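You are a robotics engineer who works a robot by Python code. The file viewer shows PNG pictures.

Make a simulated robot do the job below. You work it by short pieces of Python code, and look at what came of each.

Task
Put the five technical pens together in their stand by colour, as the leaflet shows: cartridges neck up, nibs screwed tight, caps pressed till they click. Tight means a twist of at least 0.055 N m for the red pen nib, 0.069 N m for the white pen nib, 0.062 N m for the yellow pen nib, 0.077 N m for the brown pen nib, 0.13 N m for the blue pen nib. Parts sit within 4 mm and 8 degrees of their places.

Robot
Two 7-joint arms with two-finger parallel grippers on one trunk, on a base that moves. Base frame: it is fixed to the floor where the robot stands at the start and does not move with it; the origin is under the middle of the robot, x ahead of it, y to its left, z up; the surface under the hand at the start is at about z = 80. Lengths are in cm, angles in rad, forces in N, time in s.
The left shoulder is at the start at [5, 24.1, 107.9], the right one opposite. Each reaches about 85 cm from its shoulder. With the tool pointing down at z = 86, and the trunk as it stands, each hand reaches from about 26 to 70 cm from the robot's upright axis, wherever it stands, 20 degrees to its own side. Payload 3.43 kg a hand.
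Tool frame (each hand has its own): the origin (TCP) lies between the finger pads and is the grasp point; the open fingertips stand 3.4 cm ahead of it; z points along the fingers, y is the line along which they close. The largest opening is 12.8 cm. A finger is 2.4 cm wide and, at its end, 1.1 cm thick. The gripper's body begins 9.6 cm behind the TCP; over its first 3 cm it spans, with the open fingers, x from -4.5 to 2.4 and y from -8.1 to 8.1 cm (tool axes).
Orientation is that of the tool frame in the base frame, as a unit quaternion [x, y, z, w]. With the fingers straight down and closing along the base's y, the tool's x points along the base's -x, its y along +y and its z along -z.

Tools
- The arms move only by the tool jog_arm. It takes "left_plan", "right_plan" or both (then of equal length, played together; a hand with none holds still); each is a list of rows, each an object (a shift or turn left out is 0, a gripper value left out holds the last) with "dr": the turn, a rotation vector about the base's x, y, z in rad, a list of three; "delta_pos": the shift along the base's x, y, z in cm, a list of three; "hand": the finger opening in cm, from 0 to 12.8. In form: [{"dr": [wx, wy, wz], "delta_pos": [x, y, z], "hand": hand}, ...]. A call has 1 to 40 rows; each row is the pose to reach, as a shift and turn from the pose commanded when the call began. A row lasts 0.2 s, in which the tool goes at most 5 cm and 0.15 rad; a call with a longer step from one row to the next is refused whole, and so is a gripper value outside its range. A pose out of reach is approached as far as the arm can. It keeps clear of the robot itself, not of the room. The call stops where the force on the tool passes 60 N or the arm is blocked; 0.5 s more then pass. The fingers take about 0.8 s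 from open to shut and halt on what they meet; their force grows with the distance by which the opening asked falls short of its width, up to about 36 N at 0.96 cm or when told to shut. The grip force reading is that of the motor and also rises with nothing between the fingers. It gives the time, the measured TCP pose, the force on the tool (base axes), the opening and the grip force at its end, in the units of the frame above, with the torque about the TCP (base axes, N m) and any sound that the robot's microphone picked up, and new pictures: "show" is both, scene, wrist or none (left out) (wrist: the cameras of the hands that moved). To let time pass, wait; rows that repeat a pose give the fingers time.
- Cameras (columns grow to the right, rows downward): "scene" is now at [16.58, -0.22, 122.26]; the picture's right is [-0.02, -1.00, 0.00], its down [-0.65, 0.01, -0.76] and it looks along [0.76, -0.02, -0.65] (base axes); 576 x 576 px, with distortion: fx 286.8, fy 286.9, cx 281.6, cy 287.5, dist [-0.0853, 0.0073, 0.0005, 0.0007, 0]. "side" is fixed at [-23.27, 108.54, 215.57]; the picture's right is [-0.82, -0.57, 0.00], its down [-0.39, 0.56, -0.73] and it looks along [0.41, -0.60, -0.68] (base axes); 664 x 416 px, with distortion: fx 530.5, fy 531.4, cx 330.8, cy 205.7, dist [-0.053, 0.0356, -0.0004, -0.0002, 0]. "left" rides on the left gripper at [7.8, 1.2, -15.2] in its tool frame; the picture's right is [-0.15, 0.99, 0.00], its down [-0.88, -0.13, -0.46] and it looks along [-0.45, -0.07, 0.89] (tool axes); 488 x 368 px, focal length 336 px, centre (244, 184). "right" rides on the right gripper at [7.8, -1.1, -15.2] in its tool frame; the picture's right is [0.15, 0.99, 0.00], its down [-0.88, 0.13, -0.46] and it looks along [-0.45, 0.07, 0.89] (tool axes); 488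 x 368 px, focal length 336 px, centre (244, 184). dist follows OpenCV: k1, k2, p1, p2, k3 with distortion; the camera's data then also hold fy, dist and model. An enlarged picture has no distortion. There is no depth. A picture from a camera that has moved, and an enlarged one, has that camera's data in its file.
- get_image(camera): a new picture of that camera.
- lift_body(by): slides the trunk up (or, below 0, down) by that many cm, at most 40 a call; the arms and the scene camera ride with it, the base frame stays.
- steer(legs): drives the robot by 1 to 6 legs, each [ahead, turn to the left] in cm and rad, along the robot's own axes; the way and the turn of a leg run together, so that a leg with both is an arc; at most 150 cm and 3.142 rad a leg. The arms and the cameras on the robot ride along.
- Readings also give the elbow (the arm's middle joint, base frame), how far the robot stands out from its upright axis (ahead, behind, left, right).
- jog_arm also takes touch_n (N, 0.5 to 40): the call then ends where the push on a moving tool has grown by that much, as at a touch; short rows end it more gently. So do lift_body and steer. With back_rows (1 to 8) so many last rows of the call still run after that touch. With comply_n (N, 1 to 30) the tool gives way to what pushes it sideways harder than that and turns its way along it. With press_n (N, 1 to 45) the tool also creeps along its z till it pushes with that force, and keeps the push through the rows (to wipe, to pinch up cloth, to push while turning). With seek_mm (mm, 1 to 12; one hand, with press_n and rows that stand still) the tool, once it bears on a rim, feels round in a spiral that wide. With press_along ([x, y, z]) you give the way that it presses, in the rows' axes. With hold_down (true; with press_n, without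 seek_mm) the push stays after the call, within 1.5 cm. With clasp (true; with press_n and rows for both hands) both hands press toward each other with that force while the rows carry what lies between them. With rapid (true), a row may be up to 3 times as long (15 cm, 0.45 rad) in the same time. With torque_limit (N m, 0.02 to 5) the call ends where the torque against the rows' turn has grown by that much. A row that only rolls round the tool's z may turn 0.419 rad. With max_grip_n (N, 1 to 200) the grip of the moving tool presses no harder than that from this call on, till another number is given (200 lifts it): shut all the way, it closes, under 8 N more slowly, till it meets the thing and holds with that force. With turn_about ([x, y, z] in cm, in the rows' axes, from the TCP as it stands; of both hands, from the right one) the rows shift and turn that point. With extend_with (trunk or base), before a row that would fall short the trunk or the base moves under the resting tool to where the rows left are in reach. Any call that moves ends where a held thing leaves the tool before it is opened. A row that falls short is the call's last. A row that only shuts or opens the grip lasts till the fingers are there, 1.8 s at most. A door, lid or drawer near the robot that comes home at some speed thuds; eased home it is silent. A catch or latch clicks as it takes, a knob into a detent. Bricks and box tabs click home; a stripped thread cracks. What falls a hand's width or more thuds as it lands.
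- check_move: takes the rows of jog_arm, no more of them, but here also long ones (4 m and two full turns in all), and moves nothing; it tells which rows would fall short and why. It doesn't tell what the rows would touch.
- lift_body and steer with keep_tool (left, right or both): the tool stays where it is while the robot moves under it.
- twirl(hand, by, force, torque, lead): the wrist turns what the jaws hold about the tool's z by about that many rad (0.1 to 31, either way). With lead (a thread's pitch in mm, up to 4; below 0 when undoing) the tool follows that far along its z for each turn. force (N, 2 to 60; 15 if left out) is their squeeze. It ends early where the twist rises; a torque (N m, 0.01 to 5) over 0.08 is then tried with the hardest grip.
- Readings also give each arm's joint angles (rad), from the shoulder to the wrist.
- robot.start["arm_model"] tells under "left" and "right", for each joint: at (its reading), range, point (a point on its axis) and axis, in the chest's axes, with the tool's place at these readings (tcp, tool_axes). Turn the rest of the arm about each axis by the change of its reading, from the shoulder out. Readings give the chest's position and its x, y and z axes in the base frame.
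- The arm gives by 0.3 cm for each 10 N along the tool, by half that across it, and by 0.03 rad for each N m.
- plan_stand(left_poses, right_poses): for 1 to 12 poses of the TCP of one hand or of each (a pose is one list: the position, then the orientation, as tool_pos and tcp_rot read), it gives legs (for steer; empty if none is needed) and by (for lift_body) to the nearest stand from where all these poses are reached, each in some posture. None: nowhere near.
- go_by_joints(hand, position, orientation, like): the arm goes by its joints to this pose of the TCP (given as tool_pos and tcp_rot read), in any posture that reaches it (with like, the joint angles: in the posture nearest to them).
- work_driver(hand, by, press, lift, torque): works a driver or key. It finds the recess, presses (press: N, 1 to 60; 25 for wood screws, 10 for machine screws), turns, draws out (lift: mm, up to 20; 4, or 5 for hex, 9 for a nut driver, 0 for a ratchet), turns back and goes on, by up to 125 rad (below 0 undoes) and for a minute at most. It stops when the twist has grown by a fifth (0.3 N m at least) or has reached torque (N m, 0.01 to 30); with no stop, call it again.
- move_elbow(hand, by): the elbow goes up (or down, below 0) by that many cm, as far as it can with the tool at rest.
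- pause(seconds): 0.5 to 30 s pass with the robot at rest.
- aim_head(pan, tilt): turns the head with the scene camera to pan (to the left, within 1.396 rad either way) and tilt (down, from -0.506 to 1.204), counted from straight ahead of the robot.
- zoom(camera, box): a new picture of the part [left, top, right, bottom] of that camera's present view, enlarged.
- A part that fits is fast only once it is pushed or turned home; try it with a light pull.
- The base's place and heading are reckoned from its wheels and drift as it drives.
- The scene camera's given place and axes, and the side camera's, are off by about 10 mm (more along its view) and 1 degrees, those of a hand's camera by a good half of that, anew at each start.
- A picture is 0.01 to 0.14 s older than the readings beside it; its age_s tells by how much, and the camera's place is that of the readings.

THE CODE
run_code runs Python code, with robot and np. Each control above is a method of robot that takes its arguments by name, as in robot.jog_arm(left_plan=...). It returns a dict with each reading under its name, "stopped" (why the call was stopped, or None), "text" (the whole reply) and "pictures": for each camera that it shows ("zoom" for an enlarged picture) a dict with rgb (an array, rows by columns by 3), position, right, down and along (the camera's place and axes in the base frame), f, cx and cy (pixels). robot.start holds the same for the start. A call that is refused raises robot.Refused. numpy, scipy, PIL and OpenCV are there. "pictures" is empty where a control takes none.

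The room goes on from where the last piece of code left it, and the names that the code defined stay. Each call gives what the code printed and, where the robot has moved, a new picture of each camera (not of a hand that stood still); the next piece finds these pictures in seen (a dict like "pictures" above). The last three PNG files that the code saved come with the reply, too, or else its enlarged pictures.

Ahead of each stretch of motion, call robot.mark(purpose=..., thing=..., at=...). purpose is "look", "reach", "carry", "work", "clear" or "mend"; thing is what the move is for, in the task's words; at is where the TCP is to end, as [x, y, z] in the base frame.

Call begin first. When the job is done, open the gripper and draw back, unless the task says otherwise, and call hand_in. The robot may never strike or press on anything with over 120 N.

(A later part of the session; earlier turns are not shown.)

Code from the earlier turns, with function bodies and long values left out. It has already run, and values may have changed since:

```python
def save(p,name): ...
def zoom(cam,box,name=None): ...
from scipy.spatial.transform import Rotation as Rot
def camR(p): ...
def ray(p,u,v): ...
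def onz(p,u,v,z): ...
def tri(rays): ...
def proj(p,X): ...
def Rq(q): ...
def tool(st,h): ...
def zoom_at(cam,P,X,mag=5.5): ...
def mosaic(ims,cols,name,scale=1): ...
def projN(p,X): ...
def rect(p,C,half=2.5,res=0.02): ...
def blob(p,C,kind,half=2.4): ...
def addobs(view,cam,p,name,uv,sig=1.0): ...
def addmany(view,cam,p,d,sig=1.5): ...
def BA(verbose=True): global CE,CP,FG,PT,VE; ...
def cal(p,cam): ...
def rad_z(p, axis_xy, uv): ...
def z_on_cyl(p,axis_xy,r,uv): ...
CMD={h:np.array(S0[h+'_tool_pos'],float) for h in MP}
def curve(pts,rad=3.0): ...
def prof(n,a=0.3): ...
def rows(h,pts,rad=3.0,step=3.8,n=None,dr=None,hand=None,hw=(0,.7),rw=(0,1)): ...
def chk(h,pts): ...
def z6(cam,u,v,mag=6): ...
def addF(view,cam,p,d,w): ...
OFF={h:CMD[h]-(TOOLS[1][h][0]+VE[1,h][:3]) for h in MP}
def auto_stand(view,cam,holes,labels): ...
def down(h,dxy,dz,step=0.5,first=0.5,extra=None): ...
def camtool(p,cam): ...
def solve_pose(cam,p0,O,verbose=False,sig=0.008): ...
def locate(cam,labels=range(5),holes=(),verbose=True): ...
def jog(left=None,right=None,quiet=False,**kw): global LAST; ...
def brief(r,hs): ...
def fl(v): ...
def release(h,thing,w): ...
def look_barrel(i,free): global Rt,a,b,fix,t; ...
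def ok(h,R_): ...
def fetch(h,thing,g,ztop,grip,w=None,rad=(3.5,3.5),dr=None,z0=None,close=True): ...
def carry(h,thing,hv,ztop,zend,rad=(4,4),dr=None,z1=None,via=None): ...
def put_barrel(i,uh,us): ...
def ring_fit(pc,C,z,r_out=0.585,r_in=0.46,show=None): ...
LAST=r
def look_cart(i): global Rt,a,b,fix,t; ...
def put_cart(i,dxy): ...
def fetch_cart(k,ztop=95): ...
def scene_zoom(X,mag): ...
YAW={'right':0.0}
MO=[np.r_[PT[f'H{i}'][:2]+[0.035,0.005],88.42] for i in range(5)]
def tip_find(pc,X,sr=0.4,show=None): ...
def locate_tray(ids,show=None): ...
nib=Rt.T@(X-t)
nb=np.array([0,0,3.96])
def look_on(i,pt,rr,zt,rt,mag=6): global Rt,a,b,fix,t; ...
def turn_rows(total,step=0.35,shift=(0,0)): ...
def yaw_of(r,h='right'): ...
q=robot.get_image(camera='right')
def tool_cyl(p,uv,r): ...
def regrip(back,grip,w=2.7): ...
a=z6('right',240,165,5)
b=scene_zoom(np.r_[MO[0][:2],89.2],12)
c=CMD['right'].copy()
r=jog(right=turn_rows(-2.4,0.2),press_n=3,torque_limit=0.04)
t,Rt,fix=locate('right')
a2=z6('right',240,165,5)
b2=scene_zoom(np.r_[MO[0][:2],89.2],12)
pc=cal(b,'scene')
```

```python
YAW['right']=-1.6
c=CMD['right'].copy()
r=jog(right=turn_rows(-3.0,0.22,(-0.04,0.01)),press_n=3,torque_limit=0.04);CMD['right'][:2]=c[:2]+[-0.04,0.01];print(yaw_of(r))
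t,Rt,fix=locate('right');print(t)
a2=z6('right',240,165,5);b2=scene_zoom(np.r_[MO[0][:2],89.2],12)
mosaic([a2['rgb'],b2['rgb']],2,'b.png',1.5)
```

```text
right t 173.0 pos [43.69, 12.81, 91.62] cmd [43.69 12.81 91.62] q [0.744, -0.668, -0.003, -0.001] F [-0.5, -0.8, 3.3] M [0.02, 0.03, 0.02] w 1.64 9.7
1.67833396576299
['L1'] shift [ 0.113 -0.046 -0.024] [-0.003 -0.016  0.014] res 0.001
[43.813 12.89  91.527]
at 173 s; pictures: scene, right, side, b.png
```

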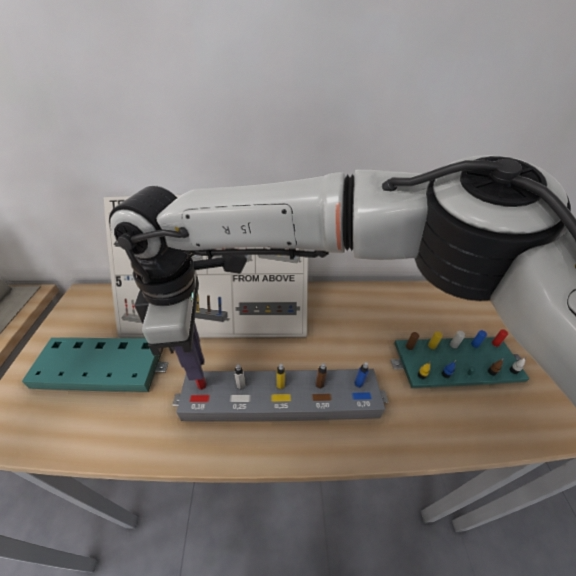

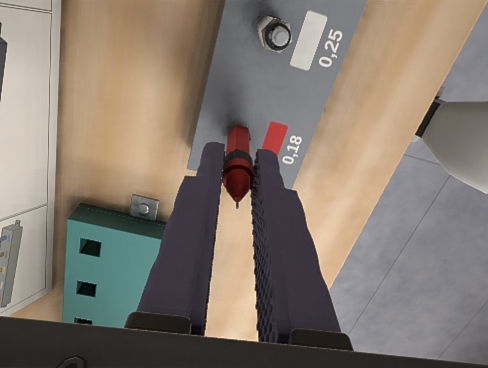

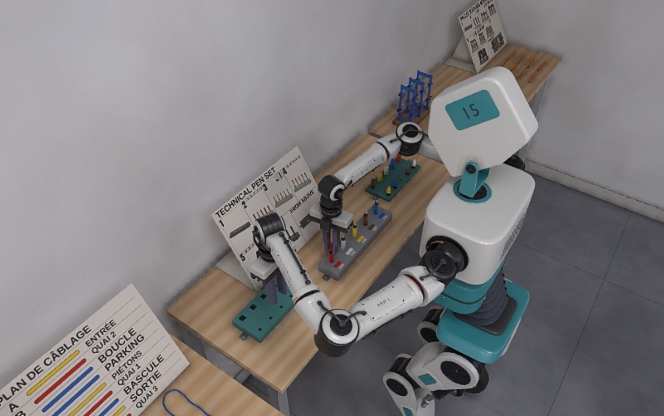

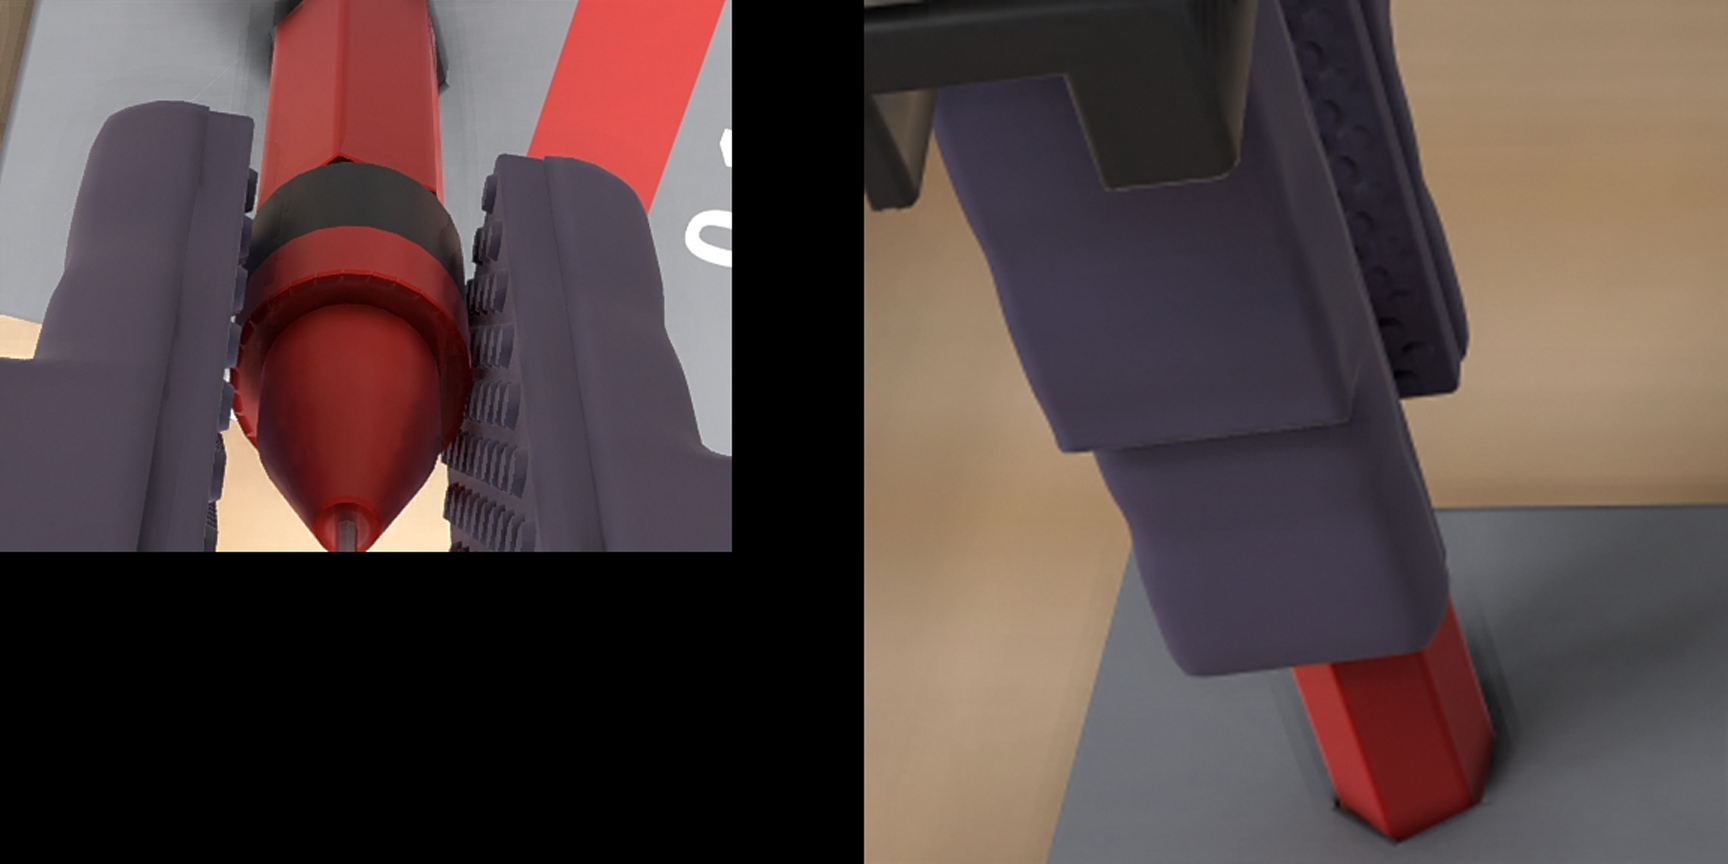

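```python
print(tool_cyl(a2,(340/1.5,155/1.5),0.81),tool_cyl(a2,(360/1.5,163/1.5),0.84))
YAW['right']=-4.6
def regrip(back,grip,w=2.7,dz=0.0):
    R_=[{'hand':w}]+[dict(q,hand=w) for q in turn_rows(back,0.36)]
    for k,q in enumerate(R_[1:]): q['delta_pos']=[0,0,dz*min(1,(k+1)/4)]
    R_.append(dict(R_[-1],hand=0.0))
    return jog(right=R_,max_grip_n=grip)
r=regrip(5.4,8,dz=0.2);YAW['right']+=5.4
a=z6('right',240,165,5);b=scene_zoom(np.r_[MO[0][:2],89.2],12)
mosaic([a['rgb'],b['rgb']],2,'a.png',1.5)
c=CMD['right'].copy()
R_=[{'dr':[0,0,-5.4*k/32]} for k in range(1,33)]
r=jog(right=R_,press_n=3,torque_limit=0.04);CMD['right'][:2]=c[:2];print(yaw_of(r))
a2=z6('right',240,165,5);b2=scene_zoom(np.r_[MO[0][:2],89.2],12)
mosaic([a2['rgb'],b2['rgb']],2,'b.png',1.5)
```

```text
[ 0.778 -0.227  3.882] [ 0.836 -0.081  3.63 ]
right t 178.8 pos [43.75, 12.89, 91.73] cmd [43.748 12.679 91.82 ] q [-0.389, 0.921, 0.0, 0.001] F [-0.1, -0.5, 0.8] M [0.0, -0.01, -0.01] w 1.61 10.0
right t 185.7 pos [43.79, 12.83, 91.73] cmd [43.79 12.83 91.73] q [0.744, -0.668, -0.003, 0.001] F [1.0, 0.5, 3.0] M [0.02, 0.05, 0.0] w 1.61 10.6
1.6783326774944836
at 186 s; pictures: scene, side, a.png, b.png
```

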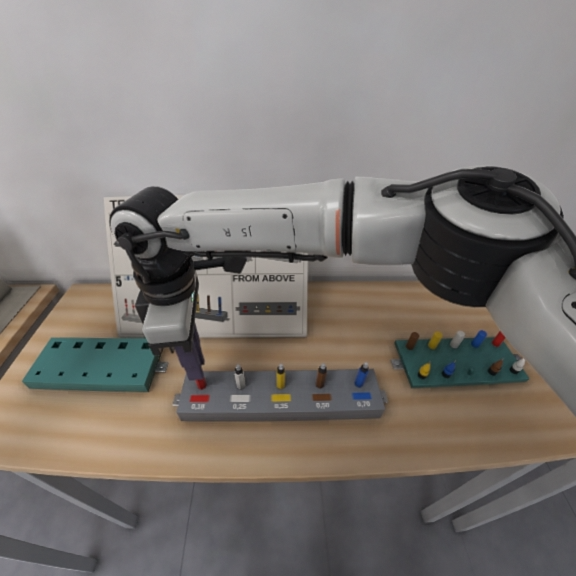

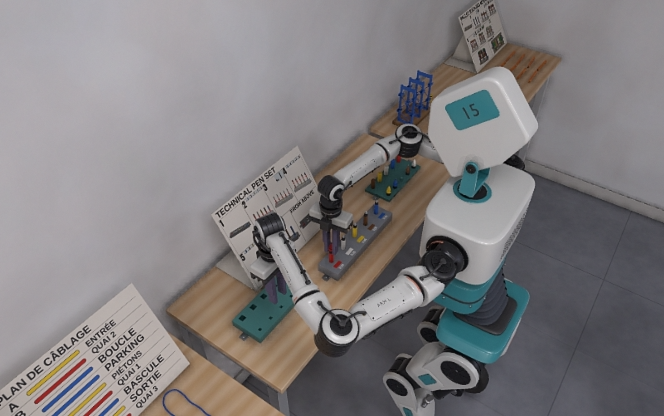

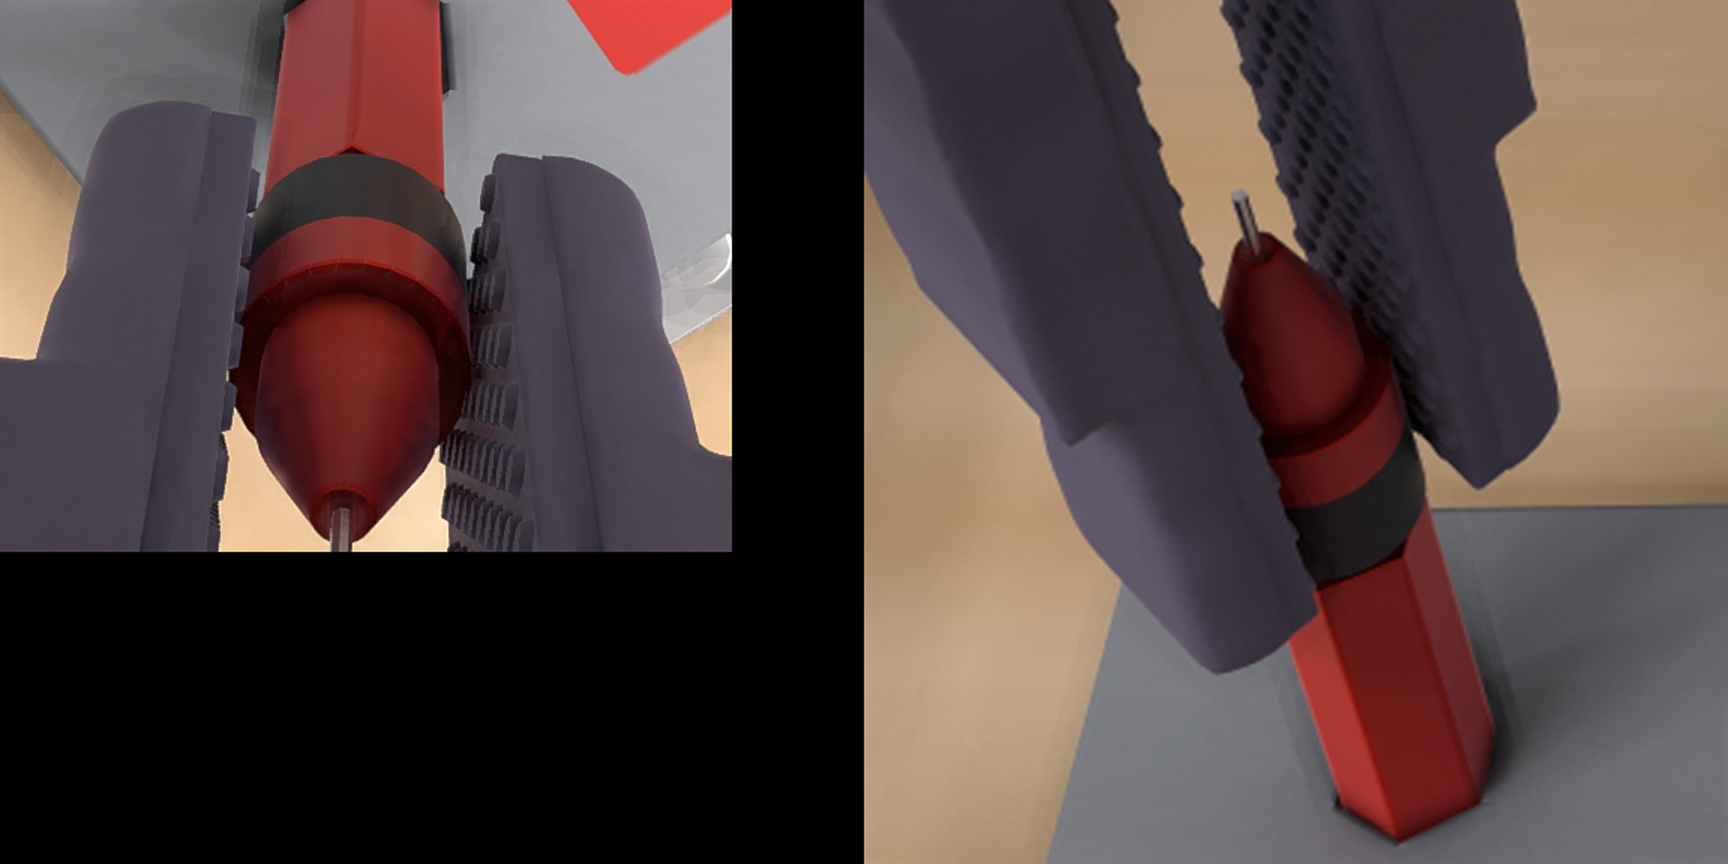

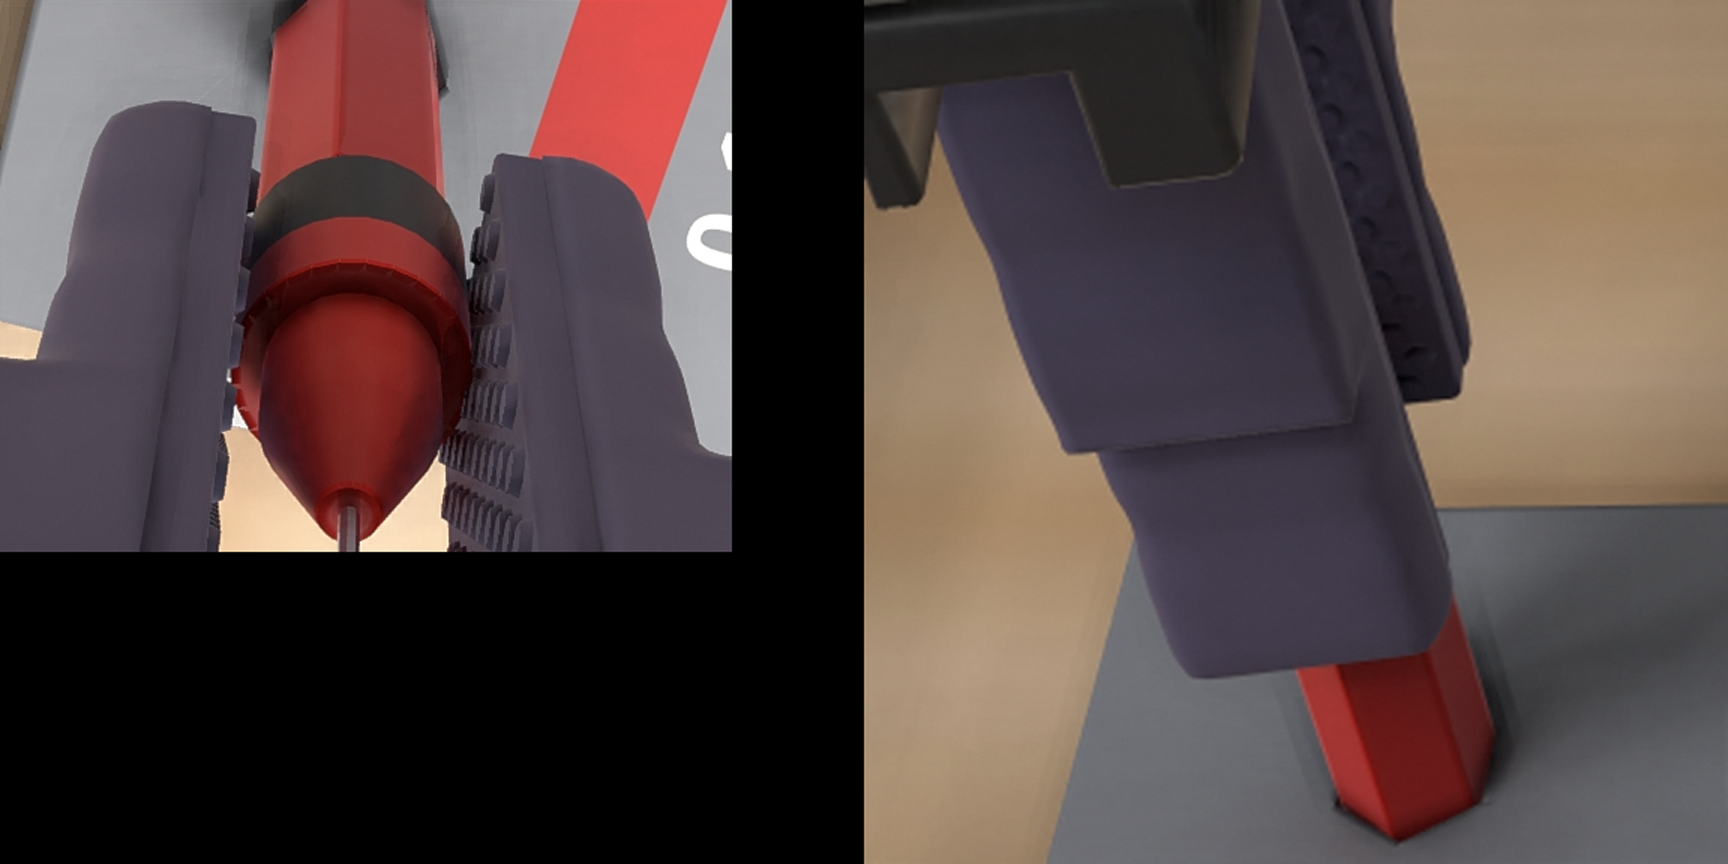

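```python
YAW['right']=-4.6
r=regrip(5.4,8,dz=0.15);YAW['right']+=5.4
a=z6('right',240,165,5);b=scene_zoom(np.r_[MO[0][:2],89.2],12)
mosaic([a['rgb'],b['rgb']],2,'a.png',1.5)
c=CMD['right'].copy()
R_=[{'dr':[0,0,-5.4*k/38]} for k in range(1,39)]
r=jog(right=R_,press_n=3,torque_limit=0.04);CMD['right'][:2]=c[:2];print(yaw_of(r));print(r['text'])
a2=z6('right',240,165,5);b2=scene_zoom(np.r_[MO[0][:2],89.2],12)
mosaic([a2['rgb'],b2['rgb']],2,'b.png',1.5)
```

```text
right t 191.0 pos [43.82, 12.81, 91.77] cmd [43.748 12.679 91.88 ] q [-0.392, 0.92, 0.001, 0.0] F [0.0, -0.9, 0.1] M [0.0, 0.01, -0.04] w 1.64 6.0
right t 197.8 pos [43.77, 12.95, 91.57] cmd [43.77 12.95 91.57] q [0.987, -0.159, -0.001, -0.001] F [-0.2, -0.5, -0.1] M [-0.04, 0.0, -0.01] w 1.63 4.8
STOPPED stopped in row 32 (right hand): the torque grew by the amount asked; the commanded pose is now the measured on
2.822150570132113
time: 197.8
left_tool_pos: [40.78, 42.83, 102.26]
left_tcp_rot: [0.0, 1.0, 0.001, -0.001]
left_wrist_force: [0.1, 0.6, 0.1]
left_moment: [-0.01, 0.0, 0.02]
left_gripper_width: 2.81
left_gripper_force: 0.1
left_joint angles: [1.885, 1.326, -1.593, 1.765, 1.702, -1.834, 0.454]
left_elbow: [13.95, 53.77, 118.04]
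right_tool_pos: [43.77, 12.95, 91.57]
right_tcp_rot: [0.987, -0.159, -0.001, -0.001]
right_wrist_force: [-0.2, -0.5, -0.1]
right_moment: [-0.04, 0.0, -0.01]
right_gripper_width: 1.63
right_gripper_force: 4.8
right_joint angles: [1.672, -0.208, -1.702, 1.141, -1.419, 1.473, 1.655]
right_elbow: [34.83, -15.81, 117.74]
right joints allow a turn about the tool's z of: [1.396, -4.538]
trunk travel left (down, up): [-32.0, 8.1]
robot x, y, heading: [0.2, -0.06, -0.002]
stands out: [53.5, 28.0, 59.6, 30.1]
chest position: [-0.01, 0.03, 114.92]
chest axes: [[1.0, 0.0, 0.0001], [0.0, 1.0, 0.0], [-0.0001, 0.0, 1.0]]
head pan, tilt: [-0.023, 0.714]
stopped in row 32 (right hand): the torque grew by the amount asked; the commanded pose is now the measured one
at 198 s; pictures: scene, right, side, a.png, b.png
```

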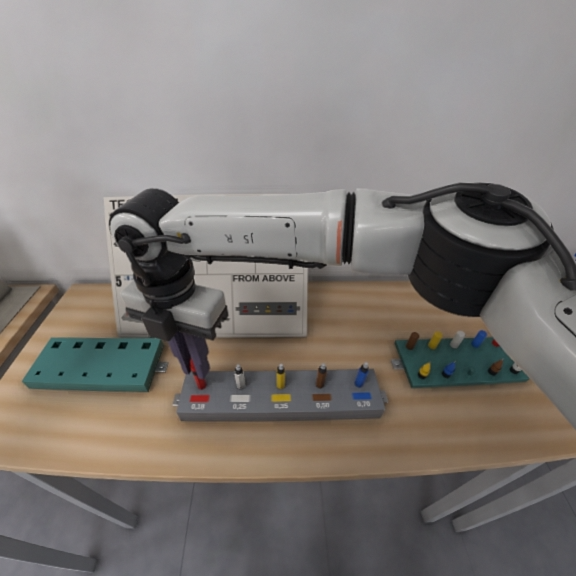

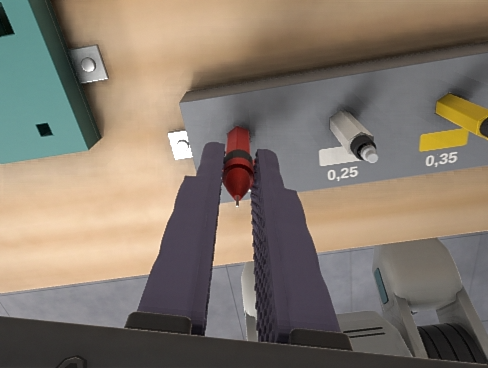

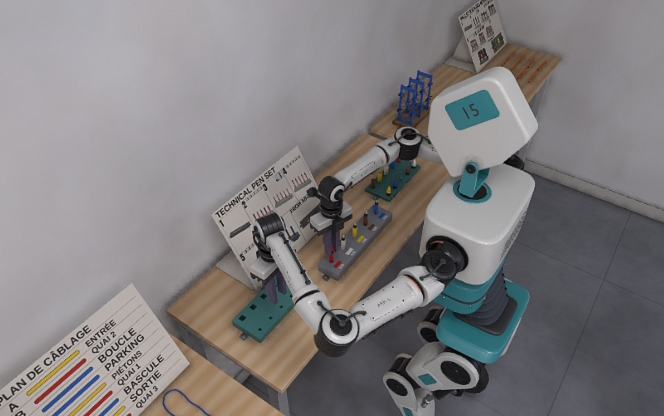

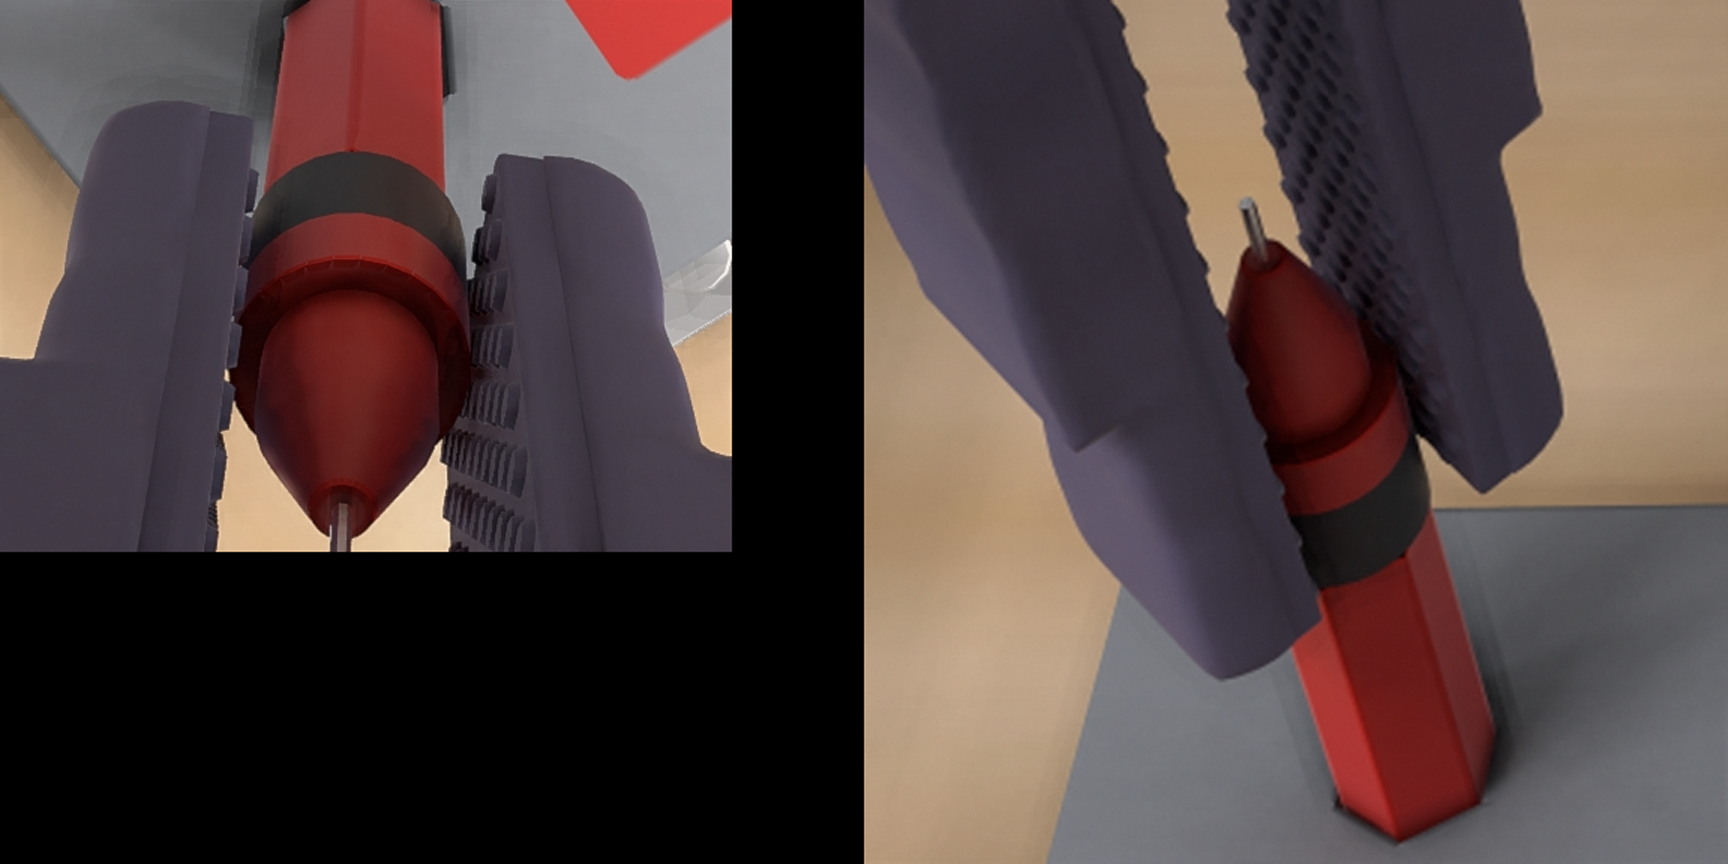

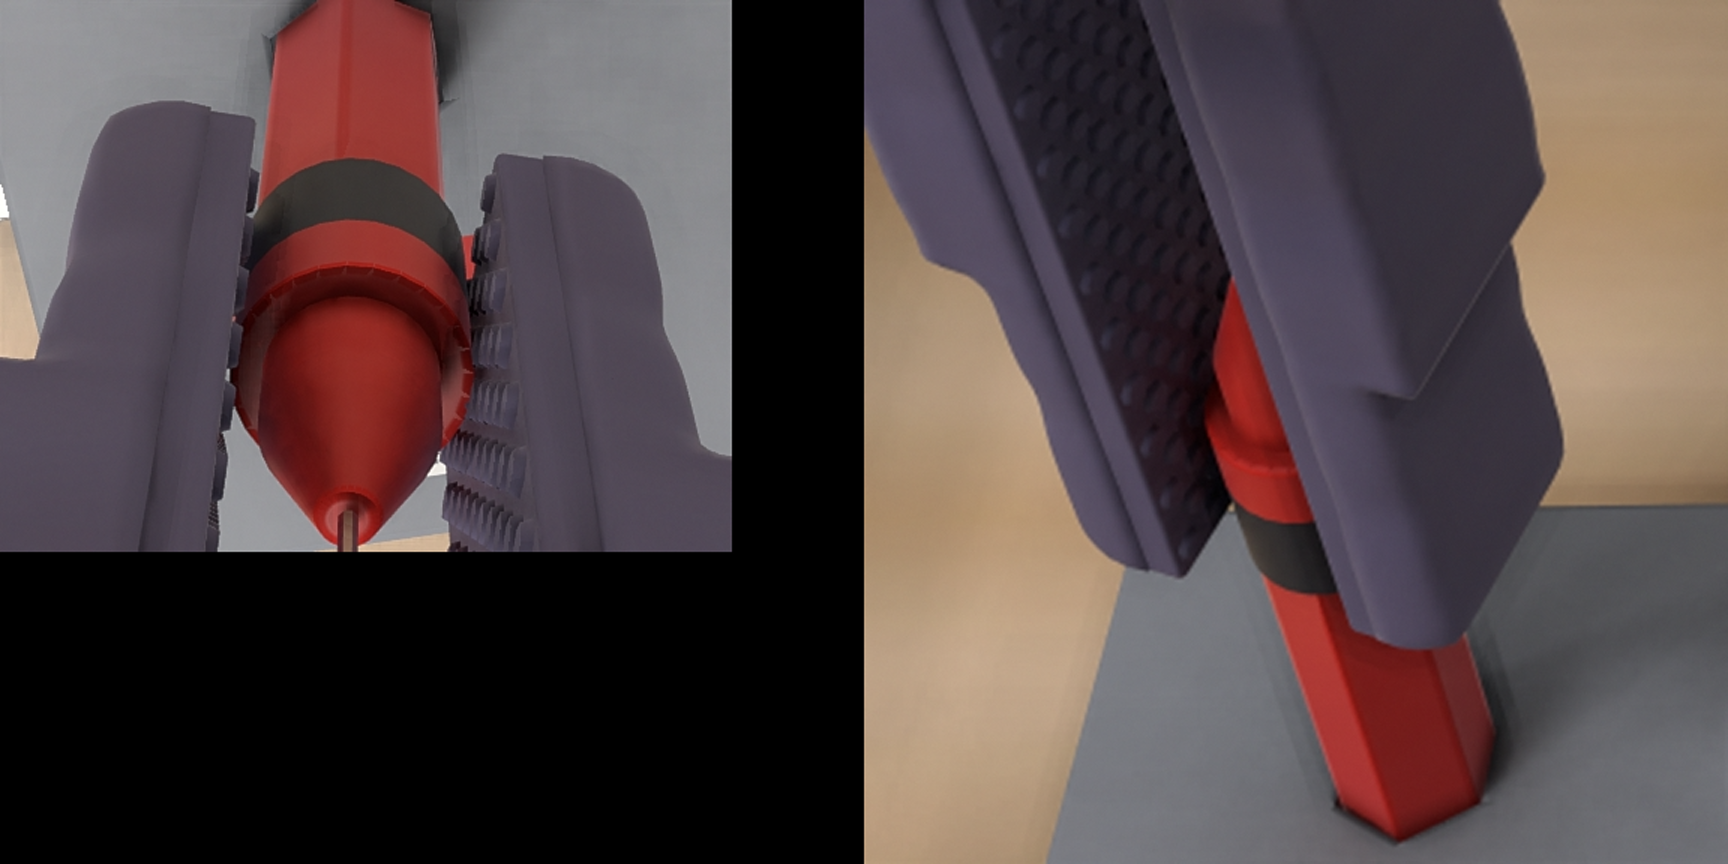

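```python
y0=yaw_of(r);c=CMD['right'].copy()
R_=[{'hand':0.0}]*2+[{'dr':[0,0,-0.03*k],'hand':0.0} for k in range(1,31)]
r=jog(right=R_,torque_limit=0.08,max_grip_n=16);print('turned',(y0-yaw_of(r)+np.pi)%(2*np.pi)-np.pi);print(r['stopped'])
a2=z6('right',240,165,5);save(a2,'b.png')
```

```text
right t 200.7 pos [43.75, 12.97, 91.56] cmd [43.748 12.679 91.57 ] q [0.971, -0.24, 0.002, -0.001] F [-0.5, 0.4, -0.1] M [0.05, 0.02, 0.09] w 1.63 13.2
STOPPED stopped in row 9 (right hand): the torque grew by the amount asked; the commanded pose is now the measured one
turned 0.16518556372543225
stopped in row 9 (right hand): the torque grew by the amount asked; the commanded pose is now the measured one
at 201 s; pictures: scene, right, side, b.png
```

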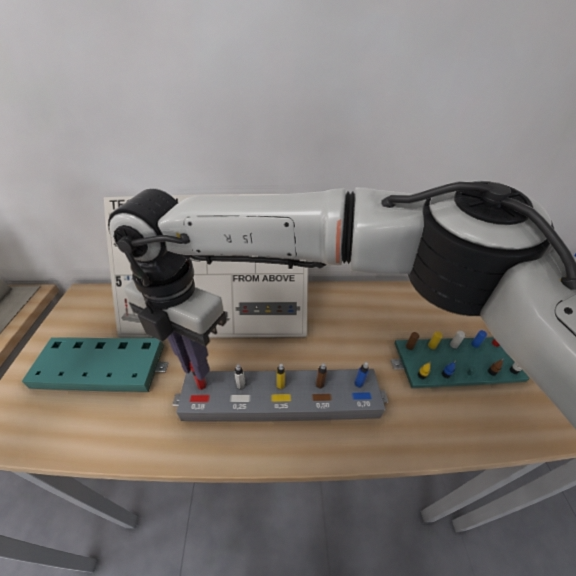

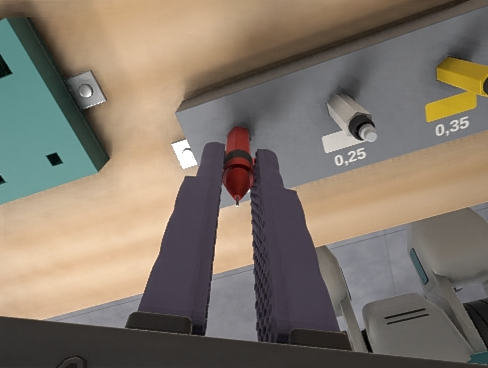

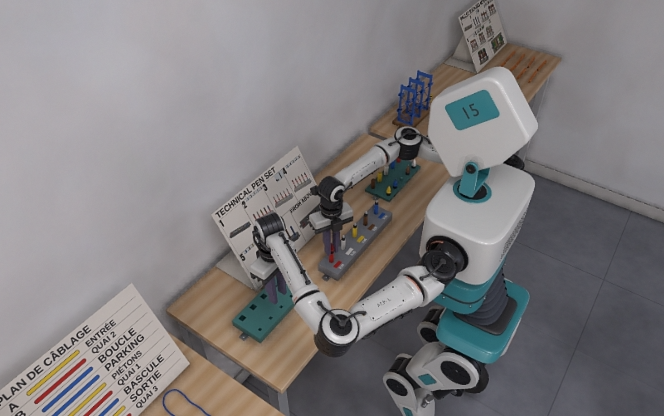

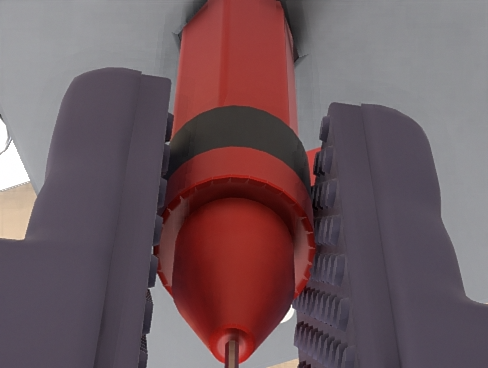

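```python
def held(n=2):
    v=[LAST['right_moment'][2]]
    for k in range(n):
        q=robot.pause(seconds=0.5);v.append(q['right_moment'][2])
    print('twist',v,np.mean(v));return q
q=held(2);print(q['text'])
```

```text
twist [0.09, 0.07, 0.06] 0.07333333333333333
time: 201.7
left_tool_pos: [40.78, 42.83, 102.26]
left_tcp_rot: [0.0, 1.0, 0.001, -0.001]
left_wrist_force: [-0.5, -0.5, -0.2]
left_mean force: [0.17, 0.08, -0.06]
left_moment: [0.01, -0.04, 0.01]
left_gripper_width: 2.81
left_gripper_force: 0.1
left_joint angles: [1.885, 1.326, -1.593, 1.765, 1.702, -1.834, 0.454]
left_elbow: [13.95, 53.77, 118.04]
right_tool_pos: [43.75, 12.97, 91.56]
right_tcp_rot: [0.971, -0.24, 0.0, 0.0]
right_wrist_force: [0.0, -0.1, -0.4]
right_mean force: [-0.11, 0.22, 0.33]
right_moment: [0.0, -0.05, 0.06]
right_gripper_width: 1.63
right_gripper_force: 13.5
right_joint angles: [1.676, -0.209, -1.709, 1.141, -1.412, 1.47, 1.82]
right_elbow: [34.92, -15.56, 117.92]
trunk travel left (down, up): [-32.0, 8.1]
robot x, y, heading: [0.2, -0.06, -0.002]
stands out: [53.3, 28.0, 59.6, 30.1]
chest position: [-0.01, 0.03, 114.92]
chest axes: [[1.0, 0.0, 0.0], [0.0, 1.0, 0.0], [0.0, 0.0, 1.0]]
head pan, tilt: [-0.023, 0.714]
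at 202 s; pictures: scene, side
```

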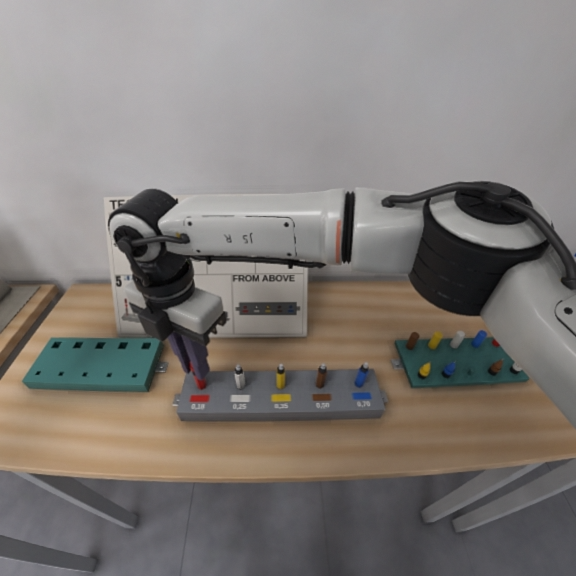

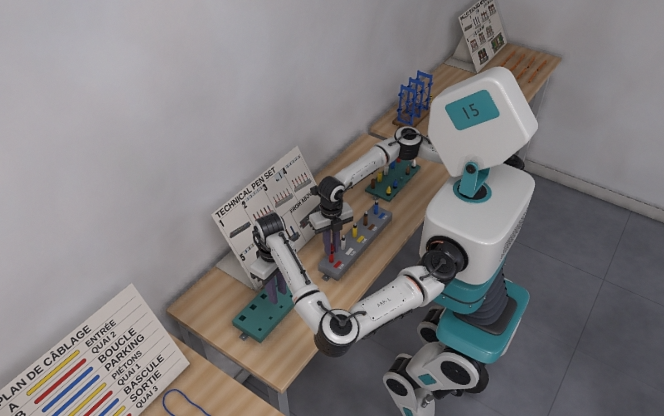

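```python
def unwrap(y,near): return y+2*np.pi*np.round((near-y)/(2*np.pi))
YAW['right']=unwrap(yaw_of(q),-3.6)
def resync(labels=range(5)):
    t,Rt,fix=locate('right',labels);m=np.array(LAST['right_tool_pos'])
    CMD['right']=np.r_[t[:2],0.6*t[2]+0.4*m[2]];OFF['right']=np.zeros(3);return t,Rt
resync();print(CMD['right'],YAW)
def travel(h,pts,rad,yaw=None,hand=None,hw=(0.25,0.7),rw=(0.0,0.9),tilt=None):
    d=0 if yaw is None else yaw-YAW[h];n=None
    while True:
        R_=rows(h,pts,rad=rad,n=n,hand=hand,hw=hw);n=len(R_)
        if abs(d)<1e-6 and tilt is None: break
        x=np.clip((np.arange(1,n+1)/n-rw[0])/(rw[1]-rw[0]),0,1);u=np.interp(x,np.linspace(0,1,201),np.r_[0,prof(200,0.12)])
        if np.max(np.diff(np.r_[0,u]))*abs(d)<0.146:
            for q_,w in zip(R_,u):
                Q=Rot.from_rotvec([0,0,d*w])
                if tilt is not None: Q=Q*Rot.from_rotvec(np.array(tilt)*w)
                rv=Q.as_rotvec()
                if abs(d*w)>np.pi-1e-6 :
                    ang=np.linalg.norm(rv);rv=rv/ang*(ang-2*np.pi)
                q_['dr']=[float(v) for v in rv]
            break
        n+=1
    return R_
def hover_nib(k,name,yaw=0.0,ztop=97.5):
    c=CMD['right'].copy();g=np.r_[PT[f'N{k}'][:2],90.2]+OFF['right']
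    R_=travel('right',[[c[0],c[1],ztop],[g[0],g[1],ztop-1.5],g],[2.0,4],yaw=yaw);ok('right',R_)
    robot.mark(purpose='reach',thing=name+' pen nib',at=fl(g-[0,0,5.25]))
    r=jog(right=R_);YAW['right']=yaw;print(len(R_),'rows; yaw',yaw_of(r),r['right_joint angles'])
release('right','red pen nib',3.4)
hover_nib(4,'white',-0.3,98.5)
sh=[];t,Rt,fix=locate_tray([0,1,3,4],sh);mosaic(sh,5,'a.png',2);print(t,Rt[:,2],CMD['right']-t)
save(scene_zoom(np.r_[MO[0][:2],89],10),'b.png')
```

```text
[] shift [0. 0. 0.] [0. 0. 0.] res None
[43.662 12.888 91.5  ] {'right': np.float64(-3.6262153659185015)}
right t 208.5 pos [46.03, -48.67, 90.31] cmd [ 45.891 -48.593  90.2  ] q [0.149, 0.989, 0.0, -0.002] F [0.1, 0.3, 0.7] M [-0.01, -0.03, 0.02] w 3.42 0.0
29 rows; yaw -0.29906648376547657 [1.555, 1.26, -1.588, 1.47, -1.569, 1.543, -2.632]
['N3', 'N4'] shift [-0.11   0.018 -0.227] [-0.026  0.008  0.038] res 0.01
[ 45.912 -48.665  90.185] [-0.006  0.002 -1.   ] [-0.021  0.072  0.015]
at 209 s; pictures: scene, right, side, a.png, b.png
```

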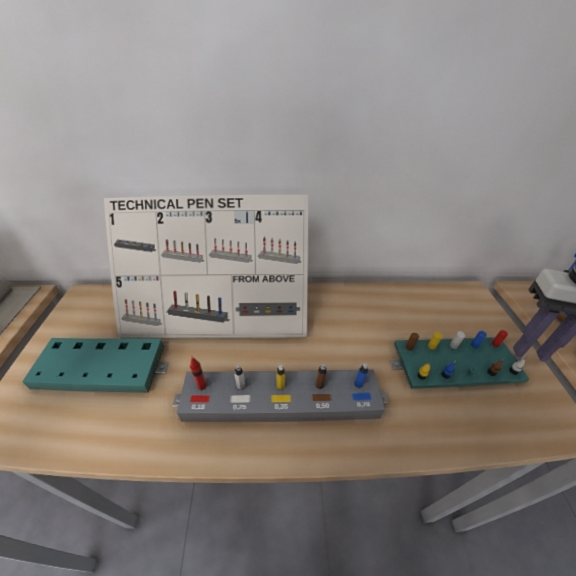

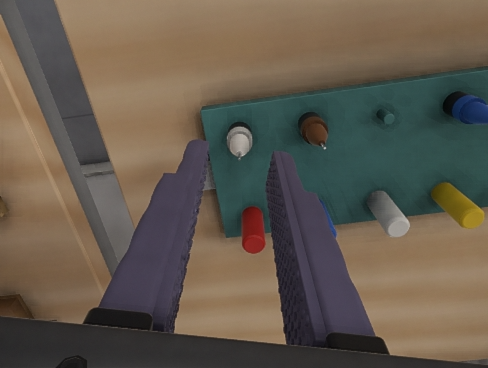

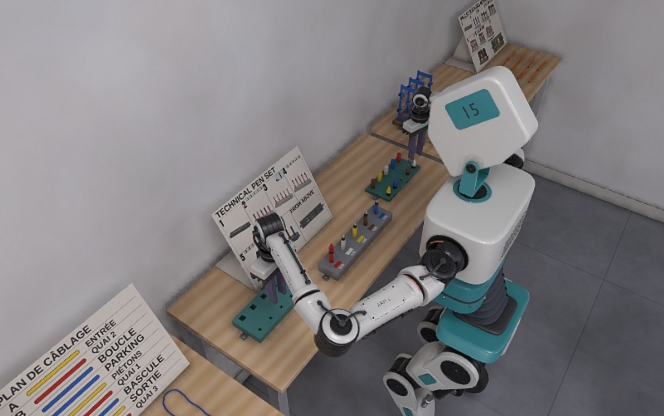

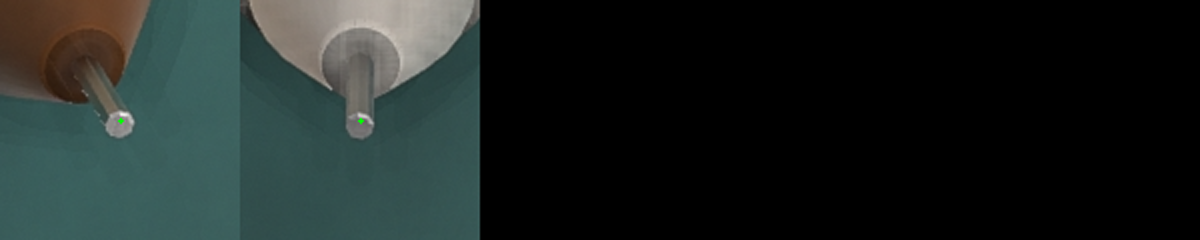

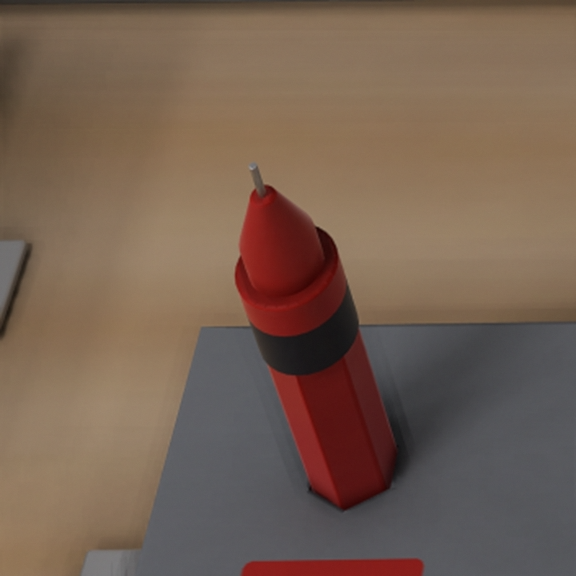

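```python
def grab_nib(k,name,level=True):
    global nib
    g=CMD['right']+np.r_[PT[f'N{k}'][:2]-t[:2]+[0.01,0],85.0-t[2]]
    R_=rows('right',[[g[0],g[1],g[2]+3.5],g],rad=1,n=5)
    tl=0.7*np.cross(Rt[:,2],[0,0,-1.])
    if level:
        for q_ in R_: q_['dr']=[float(v) for v in tl]
    R_.append(dict(R_[-1],hand=0.0))
    r=jog(right=R_,max_grip_n=14);assert 1.5<r['right_gripper_width']<1.8 and not r['stopped']
    p=z6('right',238,195,6);pc=cal(p,'right');tt,R1=camtool(p,'right');X=tt+R1@[0,0,-0.9];sh=[]
    o,d=ray(pc,*tip_find(pc,X,show=sh));o=R1.T@(o-tt);d=R1.T@d;nib=o+d*(-0.88-o[2])/d[2];print('tip in tool',nib)
    save(p,'a.png')
grab_nib(4,'white')
def carry_nib(i,name,ztop=96.5,zh=93.9):
    c=CMD['right'].copy();hv=np.r_[MO[i][:2],zh]+OFF['right']
    R_=travel('right',[[c[0],c[1],ztop],[hv[0],hv[1],ztop],hv],[6,2],yaw=0.0,rw=(0.2,0.8));ok('right',R_)
    robot.mark(purpose='carry',thing=name+' pen nib',at=fl(hv-[0,0,1.9]))
    r=jog(right=R_);YAW['right']=0.0
OFF['right']=np.array([-0.02,0.05,0.0])
carry_nib(1,'white')
look_on(1,nb,0.84,88.42,0.585)
```

```text
right t 211.1 pos [45.94, -48.46, 84.85] cmd [ 45.88  -48.521  85.015] q [0.15, 0.989, -0.002, 0.001] F [0.6, -2.5, 0.0] M [-0.06, 0.02, -0.02] w 1.62 14.6
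tip in tool [-0.116 -0.026 -0.88 ]
right t 216.2 pos [43.83, 6.07, 93.86] cmd [43.695  6.004 93.9  ] q [-0.002, 1.0, -0.001, 0.001] F [-0.9, -0.3, 0.4] M [0.01, 0.01, -0.01] w 1.62 14.0
['L0', 'L1', 'L2', 'L3'] shift [0.011 0.094 0.2  ] [-0.04   0.007  0.013] res 0.002
tool [43.798  6.102 93.957] [ 0.001 -0.003 -1.   ] cmd-true [-0.103 -0.098 -0.057]
foot [43.803  6.091 89.997] mouth [43.715  5.954 88.42 ]
at 216 s; pictures: scene, right, side, a.png, b.png
```

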